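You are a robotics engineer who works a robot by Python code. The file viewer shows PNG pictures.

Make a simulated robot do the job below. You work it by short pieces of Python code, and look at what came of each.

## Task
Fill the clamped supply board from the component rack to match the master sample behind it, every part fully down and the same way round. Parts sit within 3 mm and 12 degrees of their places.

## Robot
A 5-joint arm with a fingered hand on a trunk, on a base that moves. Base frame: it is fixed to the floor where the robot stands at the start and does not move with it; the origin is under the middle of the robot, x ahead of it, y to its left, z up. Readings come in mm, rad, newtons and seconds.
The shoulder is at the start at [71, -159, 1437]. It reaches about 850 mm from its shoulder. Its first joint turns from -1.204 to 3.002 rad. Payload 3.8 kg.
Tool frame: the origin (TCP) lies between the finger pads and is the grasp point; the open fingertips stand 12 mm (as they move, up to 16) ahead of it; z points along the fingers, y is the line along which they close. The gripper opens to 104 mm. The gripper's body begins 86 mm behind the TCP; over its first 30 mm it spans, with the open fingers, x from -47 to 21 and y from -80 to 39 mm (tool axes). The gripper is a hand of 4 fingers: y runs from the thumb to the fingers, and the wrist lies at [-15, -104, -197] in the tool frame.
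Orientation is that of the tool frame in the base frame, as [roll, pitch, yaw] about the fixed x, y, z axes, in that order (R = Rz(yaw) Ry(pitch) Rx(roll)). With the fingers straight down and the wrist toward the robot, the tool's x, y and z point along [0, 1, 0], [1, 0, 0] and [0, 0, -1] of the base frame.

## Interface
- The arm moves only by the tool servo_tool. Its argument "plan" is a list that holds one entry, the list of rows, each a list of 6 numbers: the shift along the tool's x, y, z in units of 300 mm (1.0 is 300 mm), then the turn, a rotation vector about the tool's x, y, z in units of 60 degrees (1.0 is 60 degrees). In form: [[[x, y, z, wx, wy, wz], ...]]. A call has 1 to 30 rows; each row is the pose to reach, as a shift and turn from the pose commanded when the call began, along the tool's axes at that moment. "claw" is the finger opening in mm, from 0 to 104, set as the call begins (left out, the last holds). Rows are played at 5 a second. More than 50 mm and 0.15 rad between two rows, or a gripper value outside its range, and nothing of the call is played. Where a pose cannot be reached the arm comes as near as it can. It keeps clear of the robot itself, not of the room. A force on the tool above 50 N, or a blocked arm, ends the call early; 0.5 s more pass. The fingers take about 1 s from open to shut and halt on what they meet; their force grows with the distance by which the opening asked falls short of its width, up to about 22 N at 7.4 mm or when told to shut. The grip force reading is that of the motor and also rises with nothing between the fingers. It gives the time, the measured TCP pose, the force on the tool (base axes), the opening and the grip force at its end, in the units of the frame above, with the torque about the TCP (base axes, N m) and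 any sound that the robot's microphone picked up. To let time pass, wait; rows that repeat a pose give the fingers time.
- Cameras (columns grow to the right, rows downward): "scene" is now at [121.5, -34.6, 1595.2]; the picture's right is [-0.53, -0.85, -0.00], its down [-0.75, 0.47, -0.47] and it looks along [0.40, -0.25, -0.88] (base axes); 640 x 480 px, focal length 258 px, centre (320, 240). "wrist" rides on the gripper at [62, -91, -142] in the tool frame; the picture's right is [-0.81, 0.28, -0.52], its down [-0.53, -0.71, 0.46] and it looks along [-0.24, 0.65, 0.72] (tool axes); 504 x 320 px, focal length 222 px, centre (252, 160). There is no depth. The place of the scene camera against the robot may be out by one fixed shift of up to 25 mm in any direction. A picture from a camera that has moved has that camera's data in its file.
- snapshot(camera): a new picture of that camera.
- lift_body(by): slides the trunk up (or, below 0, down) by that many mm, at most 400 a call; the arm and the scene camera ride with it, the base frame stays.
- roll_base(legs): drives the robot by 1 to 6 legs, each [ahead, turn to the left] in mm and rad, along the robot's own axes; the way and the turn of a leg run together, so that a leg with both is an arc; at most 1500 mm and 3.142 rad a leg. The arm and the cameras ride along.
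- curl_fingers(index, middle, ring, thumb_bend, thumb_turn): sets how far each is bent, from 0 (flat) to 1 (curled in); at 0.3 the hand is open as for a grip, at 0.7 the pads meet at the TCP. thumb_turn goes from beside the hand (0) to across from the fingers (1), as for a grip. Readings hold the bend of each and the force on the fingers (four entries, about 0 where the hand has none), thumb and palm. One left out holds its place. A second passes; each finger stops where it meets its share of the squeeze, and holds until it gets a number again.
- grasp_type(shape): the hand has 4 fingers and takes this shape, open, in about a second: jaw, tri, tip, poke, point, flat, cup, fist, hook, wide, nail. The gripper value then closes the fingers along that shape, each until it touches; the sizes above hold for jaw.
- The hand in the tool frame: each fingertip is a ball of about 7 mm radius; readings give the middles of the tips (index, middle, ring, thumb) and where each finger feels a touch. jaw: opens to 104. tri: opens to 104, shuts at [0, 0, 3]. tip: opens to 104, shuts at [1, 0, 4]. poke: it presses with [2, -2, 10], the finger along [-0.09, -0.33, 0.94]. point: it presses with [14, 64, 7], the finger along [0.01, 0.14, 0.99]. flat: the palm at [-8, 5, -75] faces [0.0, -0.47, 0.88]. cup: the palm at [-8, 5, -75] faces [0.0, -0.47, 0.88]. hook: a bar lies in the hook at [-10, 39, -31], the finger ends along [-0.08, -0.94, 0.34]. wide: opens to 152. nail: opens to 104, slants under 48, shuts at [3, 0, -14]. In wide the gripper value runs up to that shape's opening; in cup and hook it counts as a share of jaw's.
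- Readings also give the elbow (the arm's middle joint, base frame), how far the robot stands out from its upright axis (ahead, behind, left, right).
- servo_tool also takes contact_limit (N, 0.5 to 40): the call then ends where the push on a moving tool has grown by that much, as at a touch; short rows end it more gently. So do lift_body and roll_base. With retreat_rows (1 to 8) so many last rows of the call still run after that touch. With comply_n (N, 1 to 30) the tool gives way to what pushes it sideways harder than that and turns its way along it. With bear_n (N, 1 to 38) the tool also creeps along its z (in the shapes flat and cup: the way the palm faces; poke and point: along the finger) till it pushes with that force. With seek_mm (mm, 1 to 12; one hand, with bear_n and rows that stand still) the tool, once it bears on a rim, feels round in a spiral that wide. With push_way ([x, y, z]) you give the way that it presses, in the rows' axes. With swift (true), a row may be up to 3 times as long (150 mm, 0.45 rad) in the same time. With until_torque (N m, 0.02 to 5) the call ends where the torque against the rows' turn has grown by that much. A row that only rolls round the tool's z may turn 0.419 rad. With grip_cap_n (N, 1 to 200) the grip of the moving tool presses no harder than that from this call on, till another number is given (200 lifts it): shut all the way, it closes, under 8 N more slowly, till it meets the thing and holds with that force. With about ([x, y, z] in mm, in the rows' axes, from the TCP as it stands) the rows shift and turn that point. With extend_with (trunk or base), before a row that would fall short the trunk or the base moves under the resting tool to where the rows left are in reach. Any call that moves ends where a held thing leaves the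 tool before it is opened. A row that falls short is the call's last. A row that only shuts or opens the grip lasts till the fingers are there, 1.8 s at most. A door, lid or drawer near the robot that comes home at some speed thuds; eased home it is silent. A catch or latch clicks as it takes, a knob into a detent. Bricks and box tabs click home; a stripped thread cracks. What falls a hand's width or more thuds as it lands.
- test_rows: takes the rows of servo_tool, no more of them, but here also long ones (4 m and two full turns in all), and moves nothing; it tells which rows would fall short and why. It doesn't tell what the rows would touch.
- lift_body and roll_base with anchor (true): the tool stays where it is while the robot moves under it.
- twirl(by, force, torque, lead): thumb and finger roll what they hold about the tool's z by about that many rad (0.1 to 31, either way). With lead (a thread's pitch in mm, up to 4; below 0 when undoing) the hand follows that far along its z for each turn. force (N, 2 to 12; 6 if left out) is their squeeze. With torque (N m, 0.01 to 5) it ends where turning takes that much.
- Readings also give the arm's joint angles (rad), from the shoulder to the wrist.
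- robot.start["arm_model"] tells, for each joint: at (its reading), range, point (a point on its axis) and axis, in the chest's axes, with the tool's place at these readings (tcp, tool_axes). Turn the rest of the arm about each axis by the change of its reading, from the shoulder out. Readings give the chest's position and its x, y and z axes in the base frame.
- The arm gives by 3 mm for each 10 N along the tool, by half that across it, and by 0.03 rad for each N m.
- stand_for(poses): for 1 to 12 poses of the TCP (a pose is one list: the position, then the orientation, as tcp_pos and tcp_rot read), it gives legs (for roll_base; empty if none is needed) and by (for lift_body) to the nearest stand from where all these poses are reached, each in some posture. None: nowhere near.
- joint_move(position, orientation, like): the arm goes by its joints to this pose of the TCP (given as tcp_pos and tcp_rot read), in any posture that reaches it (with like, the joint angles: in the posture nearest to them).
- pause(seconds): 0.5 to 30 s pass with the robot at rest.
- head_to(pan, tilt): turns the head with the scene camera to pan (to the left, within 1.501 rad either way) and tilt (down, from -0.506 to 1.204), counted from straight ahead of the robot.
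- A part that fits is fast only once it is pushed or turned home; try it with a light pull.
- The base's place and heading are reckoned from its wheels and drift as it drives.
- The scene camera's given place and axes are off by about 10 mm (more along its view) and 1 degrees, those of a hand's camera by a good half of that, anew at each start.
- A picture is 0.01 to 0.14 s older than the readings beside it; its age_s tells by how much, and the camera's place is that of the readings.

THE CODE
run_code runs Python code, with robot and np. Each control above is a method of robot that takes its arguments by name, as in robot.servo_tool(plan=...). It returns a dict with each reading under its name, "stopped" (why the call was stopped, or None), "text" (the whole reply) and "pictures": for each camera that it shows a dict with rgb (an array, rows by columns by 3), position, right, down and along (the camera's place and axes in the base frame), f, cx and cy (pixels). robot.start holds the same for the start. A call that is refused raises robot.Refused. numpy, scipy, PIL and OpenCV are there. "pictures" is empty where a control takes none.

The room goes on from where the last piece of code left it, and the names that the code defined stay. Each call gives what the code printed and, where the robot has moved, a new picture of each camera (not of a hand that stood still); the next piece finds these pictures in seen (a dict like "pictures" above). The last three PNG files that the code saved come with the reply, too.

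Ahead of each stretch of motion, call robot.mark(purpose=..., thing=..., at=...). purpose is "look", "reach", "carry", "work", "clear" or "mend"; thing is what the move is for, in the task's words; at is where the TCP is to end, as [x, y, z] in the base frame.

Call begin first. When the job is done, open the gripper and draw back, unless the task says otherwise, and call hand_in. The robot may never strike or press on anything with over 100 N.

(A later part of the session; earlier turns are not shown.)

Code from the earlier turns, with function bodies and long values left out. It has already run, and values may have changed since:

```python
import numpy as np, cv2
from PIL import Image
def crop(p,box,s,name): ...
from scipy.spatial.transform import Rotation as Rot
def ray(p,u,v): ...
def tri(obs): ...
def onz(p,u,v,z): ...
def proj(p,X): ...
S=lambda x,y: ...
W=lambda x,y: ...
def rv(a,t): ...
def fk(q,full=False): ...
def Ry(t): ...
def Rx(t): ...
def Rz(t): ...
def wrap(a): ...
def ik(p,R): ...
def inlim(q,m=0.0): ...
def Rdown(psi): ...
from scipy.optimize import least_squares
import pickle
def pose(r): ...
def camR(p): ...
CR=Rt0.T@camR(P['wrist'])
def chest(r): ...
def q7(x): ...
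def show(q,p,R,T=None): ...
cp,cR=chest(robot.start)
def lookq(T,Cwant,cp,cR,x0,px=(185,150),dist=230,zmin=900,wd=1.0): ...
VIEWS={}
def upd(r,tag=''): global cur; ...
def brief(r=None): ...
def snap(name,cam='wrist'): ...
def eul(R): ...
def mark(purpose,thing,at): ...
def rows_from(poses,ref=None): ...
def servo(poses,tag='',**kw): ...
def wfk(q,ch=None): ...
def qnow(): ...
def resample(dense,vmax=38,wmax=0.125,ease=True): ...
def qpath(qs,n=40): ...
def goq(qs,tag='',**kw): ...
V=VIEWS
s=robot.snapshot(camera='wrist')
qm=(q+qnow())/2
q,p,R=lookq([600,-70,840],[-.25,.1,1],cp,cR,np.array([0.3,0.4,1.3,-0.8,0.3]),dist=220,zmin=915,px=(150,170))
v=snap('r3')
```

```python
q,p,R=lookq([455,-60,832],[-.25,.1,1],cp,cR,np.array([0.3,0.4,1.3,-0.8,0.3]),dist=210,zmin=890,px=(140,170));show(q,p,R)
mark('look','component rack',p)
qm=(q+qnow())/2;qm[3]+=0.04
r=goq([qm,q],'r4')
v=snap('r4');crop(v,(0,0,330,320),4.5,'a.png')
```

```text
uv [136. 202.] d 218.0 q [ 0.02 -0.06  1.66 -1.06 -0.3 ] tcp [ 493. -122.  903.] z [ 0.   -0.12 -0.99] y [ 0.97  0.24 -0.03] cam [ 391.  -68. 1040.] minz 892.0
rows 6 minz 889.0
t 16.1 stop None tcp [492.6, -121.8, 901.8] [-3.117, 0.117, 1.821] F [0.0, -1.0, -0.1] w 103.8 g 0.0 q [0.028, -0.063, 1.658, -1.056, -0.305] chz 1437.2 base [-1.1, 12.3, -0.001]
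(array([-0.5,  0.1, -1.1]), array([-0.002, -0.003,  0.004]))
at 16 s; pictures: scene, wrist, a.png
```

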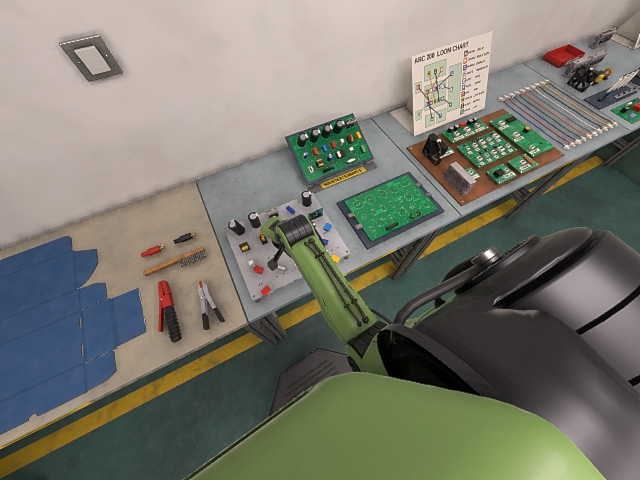

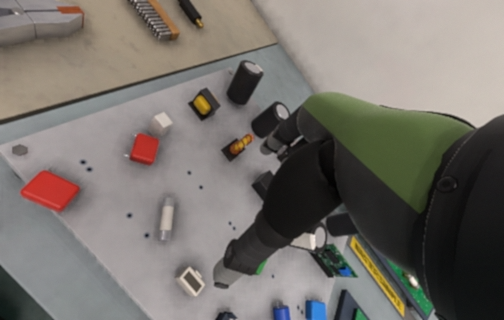

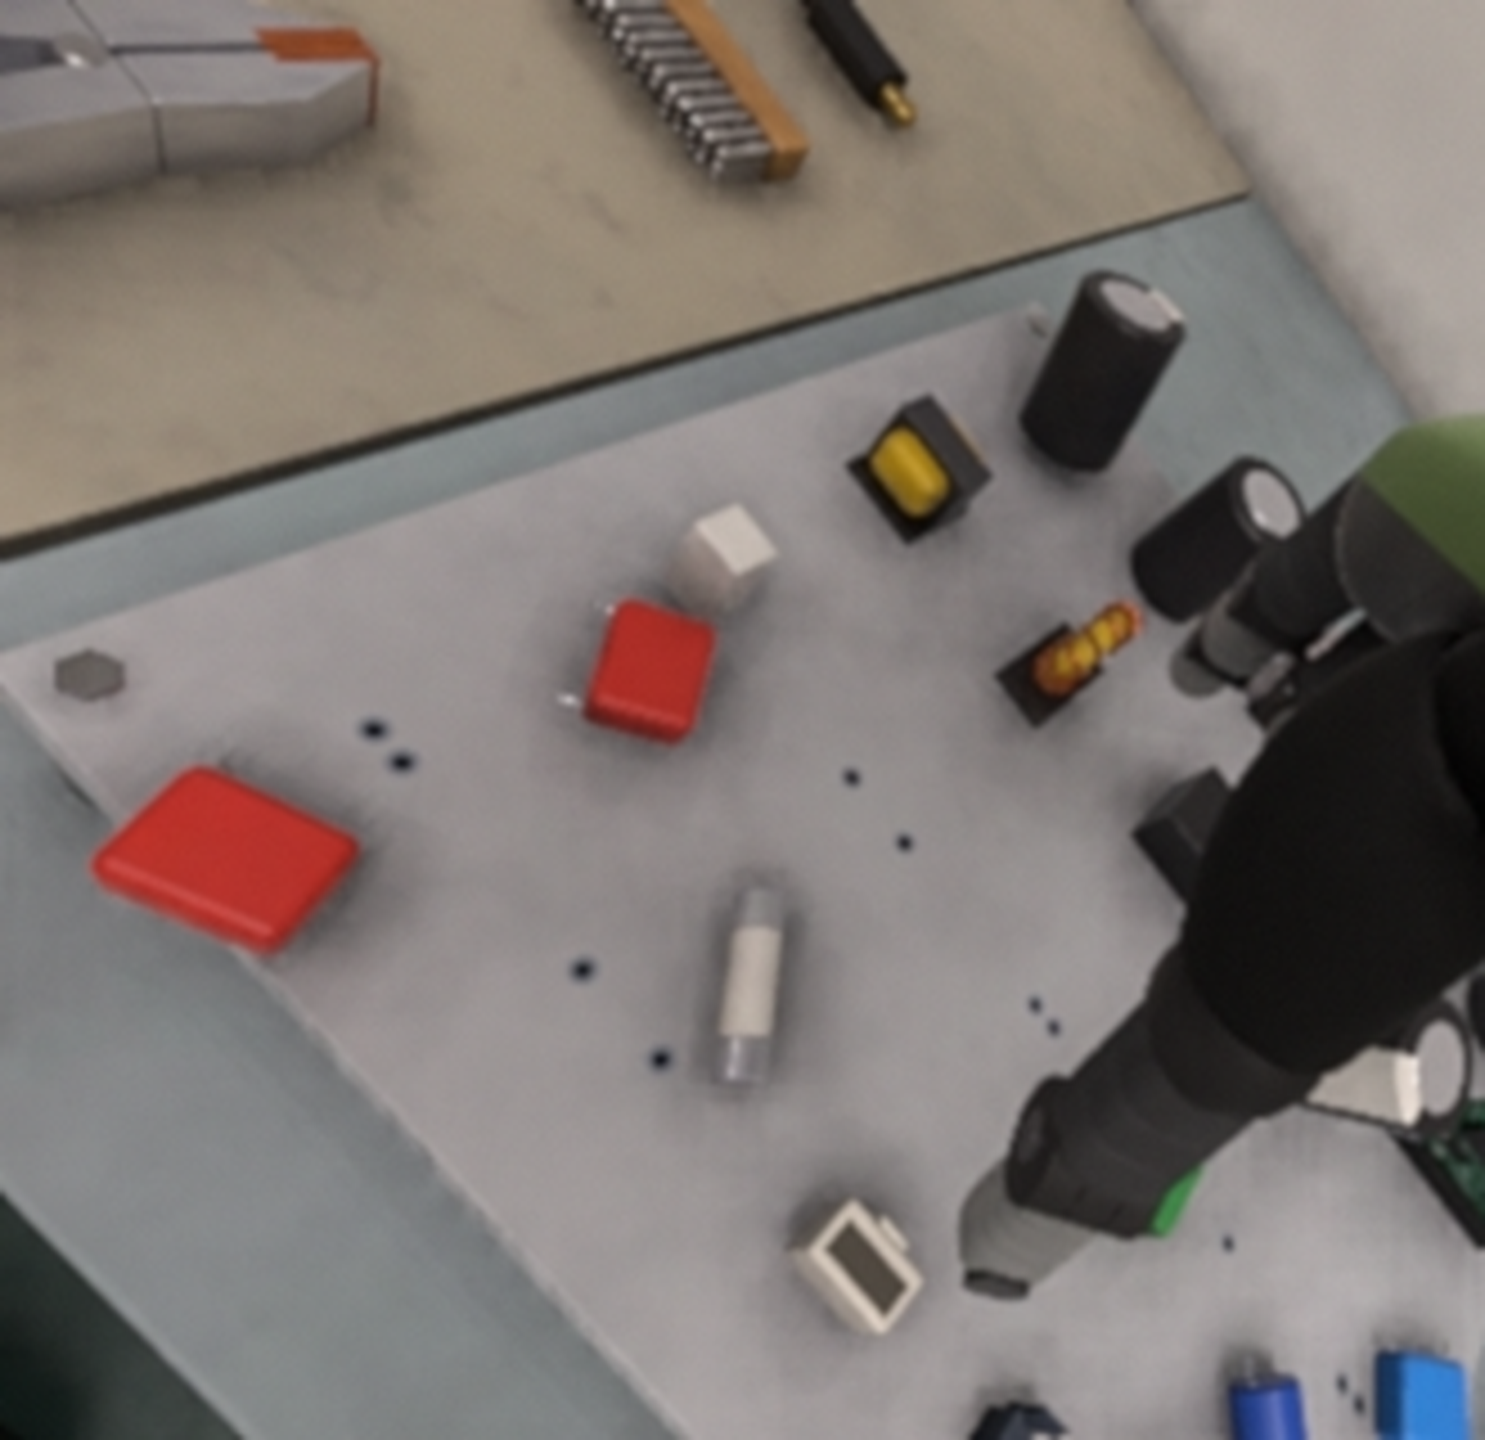

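```python
pickle.dump(VIEWS,open('views.pkl','wb'))
WV=['w0','b1','m1','b2','r1','r2','r3','r4']
for k in WV:
    v=V[k];p,R=pose(v['rd']);cq=wfk(np.array(v['rd']['joint angles']),chest(v['rd']))
    print(k,R.T@(v['position']-p),Rot.from_matrix(CR.T@R.T@camR(v)).as_rotvec()*1000,'| fk',cq[1].T@(v['position']-cq[0]),Rot.from_matrix(CR.T@cq[1].T@camR(v)).as_rotvec()*1000)
def gray(v): return cv2.cvtColor(v['rgb'],cv2.COLOR_RGB2GRAY).astype(np.float32)
def blob(v,u,w,rad=3.5,dark=True,ch=None):
    """u,w continuous pixel coords (corner origin)"""
    g=gray(v) if ch is None else v['rgb'][:,:,ch].astype(np.float32)
    yy,xx=np.mgrid[0:g.shape[0],0:g.shape[1]];xx=xx+.5;yy=yy+.5
    for _ in range(8):
        d=np.hypot(xx-u,yy-w);ring=(d>rad)&(d<rad+1.5);bg=np.median(g[ring]);m=d<=rad
        a=(bg-g[m]) if dark else (g[m]-bg);a=np.clip(a-0.25*a.max(),0,None)
        u,w=(a*xx[m]).sum()/a.sum(),(a*yy[m]).sum()/a.sum()
    return u,w
OBS={}
def add(name,view,x,y,s,ref=None,**kw):
    u,w=x/s,y/s
    if ref: 
        u2,w2=blob(V[view],u,w,dark=(ref=='d'),**kw)
        if np.hypot(u2-u,w2-w)>1.2: print('moved',name,view,u2-u,w2-w)
        u,w=u2,w2
    OBS.setdefault(name,{})[view]=(u,w)
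RH={'h1a':{'r1':(266,188),'r4':(1035,1005)},'h1b':{'r1':(309,221),'r4':(1053,1028)},'h2a':{'r2':(35,1263)},'h2b':{'r1':(648,488),'r2':(180,1332),'r4':(1228,1243)},
'h3a':{'r1':(826,627),'r4':(1342,1384)},'h3b':{'r1':(851,647),'r4':(1359,1406)},'h4a':{'r1':(632,855)},'h4b':{'r1':(723,908)},'h5a':{'r3':(107,1327),'r4':(851,777)},'h5b':{'r3':(195,1424),'r4':(905,843)},
'h6a':{'r4':(373,729)},'h6b':{'r4':(402,762)},'h7a':{'r4':(582,970)},'h7b':{'r4':(660,1059)}}
for n,d in RH.items():
    for k,(x,y) in d.items(): add(n,k,x,y,4.5,'d',rad=3.5 if n[:2] not in('h3','h1') else 3)
for n,(x,y) in {'h2b':(107,119),'h3a':(242,217),'h4a':(10,282),'h4b':(82,330)}.items(): add(n,'w0',x,y,4,'d',rad=2.5)
PH={'C2a':{'b1':(100,70),'b2':(673,364)},'C2b':{'b1':(165,103),'b2':(702,386)},'C3a':{'b1':(383,214),'b2':(805,467)},'C3b':{'b1':(423,235),'b2':(826,483)},
'C4a':{'b1':(566,308),'b2':(906,544)},'C4b':{'b1':(593,322),'b2':(923,557)},'C1a':{'b2':(493,224)},'C1b':{'b2':(532,254)},
'FBa':{'b1':(213,323),'b2':(694,544)},'FBb':{'b1':(193,421),'b2':(667,615)},'FR2a':{'b1':(409,391),'b2':(794,606)},'FR2b':{'b1':(397,475),'b2':(773,669)},
'FR1a':{'b2':(568,469)},'FR1b':{'b2':(532,546)},'EBa':{'b1':(177,559),'b2':(637,718)},'EBb':{'b1':(170,596),'b2':(627,743)},'EAa':{'b2':(345,394)},'EAb':{'b2':(384,414)},
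'RLa':{'b1':(384,606),'b2':(742,773)},'RLb':{'b1':(477,589),'b2':(802,768)},'RLc':{'b1':(470,649),'b2':(790,819)},'TRa':{'b2':(511,661)},'TRb':{'b2':(399,706)},'CNa':{'b2':(227,615)},'CNb':{'b2':(193,674)},
'TOa':{'b1':(650,473),'b2':(936,689)},'TOb':{'b1':(646,543),'b2':(923,749)},'W1a':{'b1':(539,463)},'W1b':{'b1':(537,486)},'W2a':{'b1':(579,633)},'W2b':{'b1':(600,634)},'TBa':{'b1':(716,662)},'TBb':{'b1':(713,720)},'FYa':{'b1':(733,505)},'FYb':{'b1':(731,563)},'HSa':{'b1':(684,385)},'HSb':{'b1':(710,364)},'HSc':{'b1':(732,408)}}
for n,d in PH.items():
    for k,(x,y) in d.items(): add(n,k,x,y,3.5 if k=='b1' else 4)
for n,(x,y) in {'TRa':(686,667),'TRb':(618,671),'CNa':(553,608),'CNb':(530,629),'RLa':(830,782),'RLb':(880,798),'RLc':(866,825),'FBa':(816,634),'FBb':(788,668)}.items(): add(n,'w0',x,y,4)
for n,(x,y) in {'C2a':(1407,1278),'C2b':(1430,1256)}.items(): add(n,'m1',x,y,4.5)
for n,o in OBS.items():
    if len(o)>1:
        x,e=tri([(V[k],*uv) for k,uv in o.items()]);print(n,x,np.round(e,2))
```

```text
w0 [  61.665  -90.    -142.08 ] [ 0. -0.  0.] | fk [  63.196  -91.635 -140.838] [-3.978 -0.821  0.071]
b1 [  62.847  -90.769 -141.882] [-1.094  1.926 -2.385] | fk [  63.524  -92.158 -141.127] [-2.293  1.299 -2.744]
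m1 [  62.45   -91.023 -140.84 ] [-2.206  1.626 -0.455] | fk [  63.328  -91.553 -141.155] [ 0.094  0.038 -0.476]
b2 [  61.742  -89.217 -142.765] [-0.937  1.66  -1.59 ] | fk [  63.193  -91.93  -142.252] [ 0.294  0.153 -1.631]
r1 [  64.137  -91.014 -141.395] [-1.883  1.67  -1.114] | fk [  63.502  -91.152 -141.286] [-0.408  3.044 -0.551]
r2 [  62.787  -88.535 -140.589] [-3.199  2.586 -1.612] | fk [  63.496  -90.482 -141.699] [-2.156  0.686 -1.475]
r3 [  61.628  -89.129 -141.176] [-0.487  3.081 -0.508] | fk [  61.924  -90.059 -141.19 ] [0.514 2.789 0.104]
r4 [  62.875  -89.37  -140.762] [-1.357  3.713  0.645] | fk [  63.53   -91.663 -140.137] [-2.047  1.805 -1.014]
h1a [ 512.031 -144.564  818.129] [0.64 0.64]
h1b [ 511.366 -152.158  818.069] [0.63 0.63]
h2b [ 503.049 -223.428  823.858] [2.12 1.   2.62 2.54]
h3a [ 498.225 -272.995  823.767] [1.96 2.53 2.22]
h3b [ 500.315 -285.223  816.169] [0.74 0.74]
h4a [ 428.71  -260.514  827.839] [0.33 0.33]
h4b [ 426.885 -282.526  827.224] [0.37 0.37]
h5a [516.526 -72.446 820.815] [0.33 0.33]
h5b [514.77  -92.535 820.7  ] [0.33 0.33]
C2a [ 538.709 -518.229  815.269] [13.52 17.23 30.41]
C2b [ 538.045 -527.613  815.008] [13.44 16.69 29.83]
C3a [ 538.135 -562.092  796.248] [0.24 0.24]
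C3b [ 537.351 -572.168  796.028] [0.16 0.16]
C4a [ 534.11  -615.826  795.351] [0.12 0.12]
C4b [ 532.407 -624.73   796.7  ] [0.06 0.06]
FBa [ 492.855 -526.413  803.108] [1.91 0.72 1.53]
FBb [ 470.694 -524.024  803.21 ] [2.45 0.8  2.27]
FR2a [ 491.744 -569.465  797.535] [0.16 0.16]
FR2b [ 470.055 -568.343  795.719] [0.17 0.17]
EBa [ 443.968 -527.882  795.658] [0.13 0.13]
EBb [ 436.793 -527.612  794.594] [0.08 0.08]
RLa [ 435.571 -562.125  800.85 ] [2.03 0.59 2.07]
RLb [ 441.462 -584.559  800.217] [1.87 0.97 2.29]
RLc [ 425.787 -582.655  802.132] [1.34 0.43 1.45]
TRa [ 446.409 -487.777  803.055] [1.01 1.01]
TRb [ 430.152 -468.326  803.65 ] [1.37 1.37]
CNa [ 438.723 -435.985  804.812] [1.24 1.24]
CNb [ 426.973 -434.8    804.204] [1.44 1.44]
TOa [ 487.411 -649.309  793.488] [0.26 0.26]
TOb [ 462.562 -645.837  795.168] [0.02 0.02]
at 16 s; pictures: none, as the robot has not moved
```

```python
print(onz(V['m1'],1407/4.5,1278/4.5,797))
for a,b in (('C2a','C3a'),('C2b','C3b')): OBS[b]['m1']=OBS[a].pop('m1')
HE=np.zeros(6)
def cam(v,he=None,dp=None):
    he=HE if he is None else he
    Rc=camR(v);c=np.array(v['position'],float)+Rc@he[:3];Rc=Rc@Rot.from_rotvec(he[3:6]).as_matrix()
    if dp is not None: c=c+dp[:3];Rc=Rot.from_rotvec(dp[3:]).as_matrix()@Rc
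    return c,Rc
def prj(c,Rc,X,f=222.4,cx=252,cy=160):
    d=(np.asarray(X,float)-c)@Rc;return np.stack([cx+f*d[...,0]/d[...,2],cy+f*d[...,1]/d[...,2]],-1)
def bp(c,Rc,uv,z,f=222.4):
    uv=np.asarray(uv,float);d=np.concatenate([(uv-[252,160])/f,np.ones(uv.shape[:-1]+(1,))],-1)@Rc.T
    return c+d*((z-c[2])/d[...,2])[...,None]
def ba(sp=0.05,sr=0.0002,verbose=True):
    names=[n for n in OBS if len(OBS[n])>1];vs=sorted({k for n in names for k in OBS[n]})
    x0=np.r_[HE,797,822,np.zeros(6*len(vs)),np.concatenate([bp(*cam(V[list(OBS[n])[0]]),list(OBS[n].values())[0],822 if n[0]=='h' else 797)[:2] for n in names])]
    def f(x,ret=False):
        he=x[:6];dps=x[8:8+6*len(vs)].reshape(-1,6);XY=x[8+6*len(vs):].reshape(-1,2)
        C={k:cam(V[k],he,dps[i]) for i,k in enumerate(vs)};res=[];lab=[]
        for n,xy in zip(names,XY):
            X=np.r_[xy,x[7] if n[0]=='h' else x[6]]
            for k,uv in OBS[n].items(): res.append((prj(*C[k],X)-uv)/0.25);lab.append((n,k))
        if ret:return np.array(res)*.25,lab
        return np.r_[np.concatenate(res),he[:3]/6,he[3:]/0.012,(dps[:,:3]/sp).ravel(),(dps[:,3:]/sr).ravel()]
    s=least_squares(f,x0,loss='soft_l1',x_scale='jac');r,lab=f(s.x,True)
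    cov=np.linalg.inv(s.jac.T@s.jac)
    print('he',s.x[:3],s.x[3:6]*1000,'z',s.x[6:8],'rms',np.sqrt((r**2).mean()),'sd',np.sqrt(np.diag(cov))[:8])
    if verbose:print([(l,e.round(1).tolist()) for l,e in zip(lab,r) if np.linalg.norm(e)>0.6])
    return s.x,vs
x,vs=ba();x2,_=ba(0.7,0.0012);print(vs,x2[8:8+6*len(vs)].reshape(-1,6)*[1,1,1,1e3,1e3,1e3])
```

```text
[ 538.855 -563.858  797.   ]
he [ 1.135  1.629 -2.572] [-8.659  5.311 -7.326] z [799.335 823.626] rms 0.20863162295508958 sd [0.745 0.486 0.457 0.001 0.001 0.001 0.939 0.634]
[(('h5a', 'r4'), [0.8, -0.1]), (('h5b', 'r4'), [0.8, -0.0]), (('RLb', 'w0'), [0.4, -0.7]), (('RLc', 'b2'), [-0.6, -0.2])]
he [ 2.586  1.5   -2.618] [-7.707  1.992 -6.411] z [800.116 824.952] rms 0.12379795778608979 sd [2.256 1.192 1.607 0.003 0.003 0.002 2.755 1.875]
[]
['b1', 'b2', 'm1', 'r1', 'r2', 'r3', 'r4', 'w0'] [[-0.134 -0.178  0.208 -0.062  0.146 -0.372]
 [-0.306  0.083 -0.659  0.416  0.141 -0.017]
 [ 0.029  0.124 -0.083  0.136 -0.036  0.011]
 [ 0.358  0.542  0.035  0.331 -0.284 -0.063]
 [-0.082 -0.127  0.026 -0.09   0.059  0.004]
 [-0.466  0.294 -0.001  0.191  0.275 -0.021]
 [ 0.348 -0.336  0.241 -0.218 -0.287 -0.081]
 [ 0.234 -0.337  0.075 -0.68  -0.376  0.309]]
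at 16 s; pictures: none, as the robot has not moved
```

```python
HE=x[:6].copy();ZB,ZR=x[6],x[7]
def ortho(v,z,x0,x1,y0,y1,s=4,cm=None,interp=cv2.INTER_CUBIC):
    """image: up=+x, left=+y"""
    c,Rc=cm or cam(v)
    xs=x1-(np.arange(int((x1-x0)*s))+.5)/s;ys=y1-(np.arange(int((y1-y0)*s))+.5)/s
    X=np.stack(np.broadcast_arrays(xs[:,None],ys[None,:],z),-1);uv=prj(c,Rc,X)-.5
    im=cv2.remap(v['rgb'],uv[...,0].astype(np.float32),uv[...,1].astype(np.float32),interp,borderValue=(0,0,0))
    return im
HM=np.zeros((320,504),np.uint8);cv2.fillPoly(HM,[np.array([(205,292),(210,262),(226,235),(248,215),(258,165),(254,140),(295,100),(305,86),(360,90),(465,118),(504,105),(504,320),(418,320),(410,275),(365,250),(335,210),(290,250),(240,292)])],1)
def dense(k1,k2,z,box,pre,step=12,s=2,hw=16,ms=5,th=0.85):
    x0,x1,y0,y1=box;A,B=[cv2.cvtColor(ortho(V[k],z,*box,s),cv2.COLOR_RGB2GRAY).astype(np.float32) for k in(k1,k2)]
    Ms=[ortho(dict(V[k],rgb=np.dstack([(1-HM)*255]*3).astype(np.uint8)),z,*box,s)[:,:,0]>250 for k in(k1,k2)]
    A,B=[cv2.GaussianBlur(I,(0,0),1.5)-cv2.GaussianBlur(I,(0,0),6) for I in(A,B)];n=0
    ev=cv2.cornerMinEigenVal(A,2*hw-5,3)
    for i in range(hw+ms+8,A.shape[0]-hw-ms-8,step*s):
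      for j in range(hw+ms+8,A.shape[1]-hw-ms-8,step*s):
        if not all(M[i-hw-ms-6:i+hw+ms+6,j-hw-ms-6:j+hw+ms+6].all() for M in Ms) or ev[i,j]<1.0:continue
        r=cv2.matchTemplate(B[i-hw-ms:i+hw+ms,j-hw-ms:j+hw+ms],A[i-hw:i+hw,j-hw:j+hw],cv2.TM_CCOEFF_NORMED)
        a,b=np.unravel_index(r.argmax(),r.shape)
        if r[a,b]<th or min(a,b)==0 or max(a,b)==2*ms:continue
        da=a-ms+.5*(r[a-1,b]-r[a+1,b])/(r[a-1,b]-2*r[a,b]+r[a+1,b]);db=b-ms+.5*(r[a,b-1]-r[a,b+1])/(r[a,b-1]-2*r[a,b]+r[a,b+1])
        nm=f'{pre}_{k1}_{i}_{j}'
        OBS.setdefault(nm,{})[k1]=tuple(prj(*cam(V[k1]),[x1-i/s,y1-j/s,z]));OBS[nm][k2]=tuple(prj(*cam(V[k2]),[x1-(i+da)/s,y1-(j+db)/s,z]));n+=1
    return n
BB=(415,570,-700,-405)
for n in list(OBS):
    if n[0]!='h': OBS.pop(n) if len(OBS[n])>1 else None
for a,b in (('b2','b1'),('b2','w0'),('b1','w0'),('b2','m1'),('b1','m1'),('b2','r1'),('b2','r2')): print(a,b,dense(a,b,ZB,BB,'d',step=16,th=0.8))
x,vs=ba();x2,_=ba(0.7,0.0012);print(vs,x2[8:8+6*len(vs)].reshape(-1,6)*[1,1,1,1e3,1e3,1e3])
HE=x[:6].copy();ZB,ZR=x[6],x[7]
A=ortho(V['b2'],ZB,365,585,-720,-390,4.5);B=ortho(V['b1'],ZB,365,585,-720,-390,4.5)
A[:,int(130*4.5):]=B[:,int(130*4.5):];Image.fromarray(A).save('a.png')
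```

```text
b2 b1 56
b2 w0 73
b1 w0 32
b2 m1 32
b1 m1 35
b2 r1 18
b2 r2 0
he [ 1.932  1.778 -2.426] [-7.795  3.838 -6.787] z [799.595 823.948] rms 0.1311767178991837 sd [0.461 0.348 0.343 0.001 0.001 0.001 0.63  0.54 ]
[(('h4a', 'w0'), [0.1, 0.8]), (('h4b', 'w0'), [0.1, 0.8]), (('h5a', 'r4'), [0.9, -0.0]), (('h5b', 'r4'), [0.8, -0.0]), (('d_b2_189_477', 'r1'), [0.0, -0.7])]
he [ 1.664  1.893 -3.501] [-6.194  2.532 -5.873] z [799.362 825.31 ] rms 0.10929732594734277 sd [1.151 0.907 1.338 0.002 0.001 0.001 1.753 1.645]
[(('d_b2_189_477', 'r1'), [0.0, -0.7])]
['b1', 'b2', 'm1', 'r1', 'r2', 'r3', 'r4', 'w0'] [[-0.129 -0.505 -0.108  0.102 -0.296 -0.92 ]
 [-0.12   0.197 -0.626  0.462  0.393 -0.177]
 [-0.079  0.369  0.007 -0.062 -0.194  0.05 ]
 [ 0.259  0.376  0.092  0.284 -0.251 -0.325]
 [-0.219 -0.152  0.045 -0.108  0.151 -0.006]
 [-0.416  0.354  0.001  0.222  0.251 -0.023]
 [ 0.478 -0.303  0.397 -0.332 -0.382 -0.009]
 [ 0.27  -0.37   0.083 -1.197 -0.508  1.159]]
at 16 s; pictures: a.png
```

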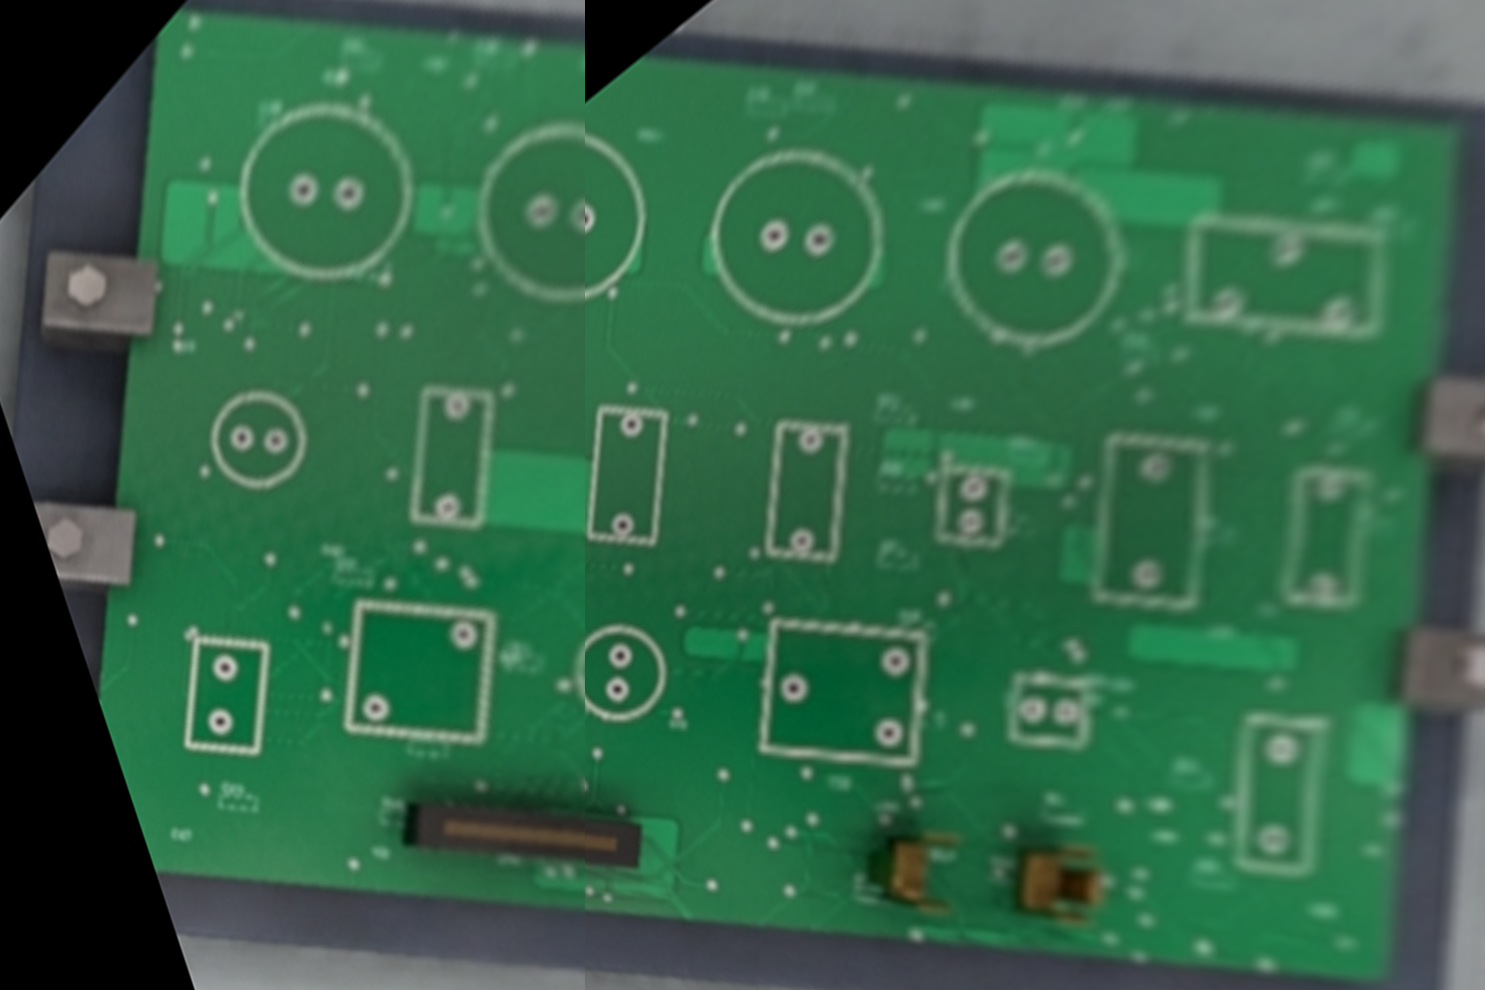

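```python
HO={'C1':[(303,189),(348,193)],'C2':[(541,211),(586,216)],'C3':[(774,235),(819,239)],'C4':[(1012,256),(1057,260)],'HS':[(1228,303),(1337,312),(1286,250)],
'EA':[(241,437),(275,440)],'R1':[(457,405),(447,506)],'FB':[(631,424),(622,524)],'R2':[(810,439),(801,540)],'W1':[(974,488),(971,521)],'TO':[(1155,467),(1146,574)],'FY':[(1330,485),(1323,585)],
'CN':[(225,667),(220,721)],'TR':[(464,634),(375,708)],'EB':[(620,655),(617,689)],'RL':[(793,688),(895,661),(889,732)],'W2':[(1033,709),(1067,712)],'TB':[(1281,748),(1273,839)]}
def ringfit(view,xy,z,s=6):
    im=ortho(V[view],z,xy[0]-6,xy[0]+6,xy[1]-6,xy[1]+6,s).astype(np.float32)[:,:,0]
    yy,xx=np.mgrid[0:im.shape[0],0:im.shape[1]]+.5
    def res(p):
        d=np.hypot(yy/s-6-p[0],xx/s-6-p[1]);w=np.hypot(yy/s-6,xx/s-6)<3.1
        B=np.stack([np.exp(-((d-c)/0.8)**2)[w] for c in np.arange(0,4.1,.8)],1);c=np.linalg.lstsq(B,im[w],rcond=None)[0];return B@c-im[w]
    p=least_squares(res,[0,0],diff_step=None,x_scale=0.1).x;return np.array([xy[0]-p[0],xy[1]-p[1]])
HOLE={}
for n,l in HO.items():
    HOLE[n]=[]
    for (u,w) in l:
        xy=np.array([585-w/4.5,-390-u/4.5]);vw='b2' if u<560 else 'b1'
        HOLE[n].append(ringfit(vw,ringfit(vw,xy,ZB),ZB))
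    HOLE[n]=np.array(HOLE[n])
angs=[]
for n,h in HOLE.items():
    d=h[0]-h[1];print(n,h.mean(0).round(2),'pitch',np.linalg.norm(d).round(2),'ang',np.degrees(np.arctan2(d[1],d[0])).round(1))
d=HOLE['C1'].mean(0)-HOLE['C4'].mean(0);print(np.degrees(np.arctan2(d[1],d[0]))-90)
for k in('r1','r4'): Image.fromarray(ortho(V[k],ZR,370,690,-340,30,4)).save(k+'.png')
```

```text
C1 [ 542.4  -462.53] pitch 10.02 ang 85.2
C2 [ 537.35 -514.84] pitch 9.2 ang 78.0
C3 [ 532.13 -567.04] pitch 9.89 ang 84.2
C4 [ 527.66 -619.99] pitch 10.16 ang 85.6
HS [ 519.65 -675.08] pitch 24.21 ang 85.2
EA [ 487.32 -447.54] pitch 7.53 ang 85.0
R1 [ 483.57 -490.49] pitch 23.53 ang -5.4
FB [ 479.52 -529.4 ] pitch 23.1 ang -5.1
R2 [ 476.02 -569.22] pitch 23.5 ang -5.0
W1 [ 472.78 -606.1 ] pitch 7.79 ang -5.3
TO [ 469.23 -645.59] pitch 24.15 ang -4.2
FY [ 465.6  -685.13] pitch 24.97 ang -3.3
CN [ 430.61 -439.52] pitch 12.07 ang -5.1
TR [ 435.81 -483.38] pitch 25.62 ang -50.2
EB [ 435.5  -527.55] pitch 7.5 ang -5.0
RL [ 430.72 -581.05] pitch 23.41 ang 104.8
W2 [ 427.02 -623.51] pitch 7.9 ang 86.0
TB [ 408.46 -673.95] pitch 20.28 ang -5.8
-5.3466306207279075
at 16 s; pictures: r1.png, r4.png
```

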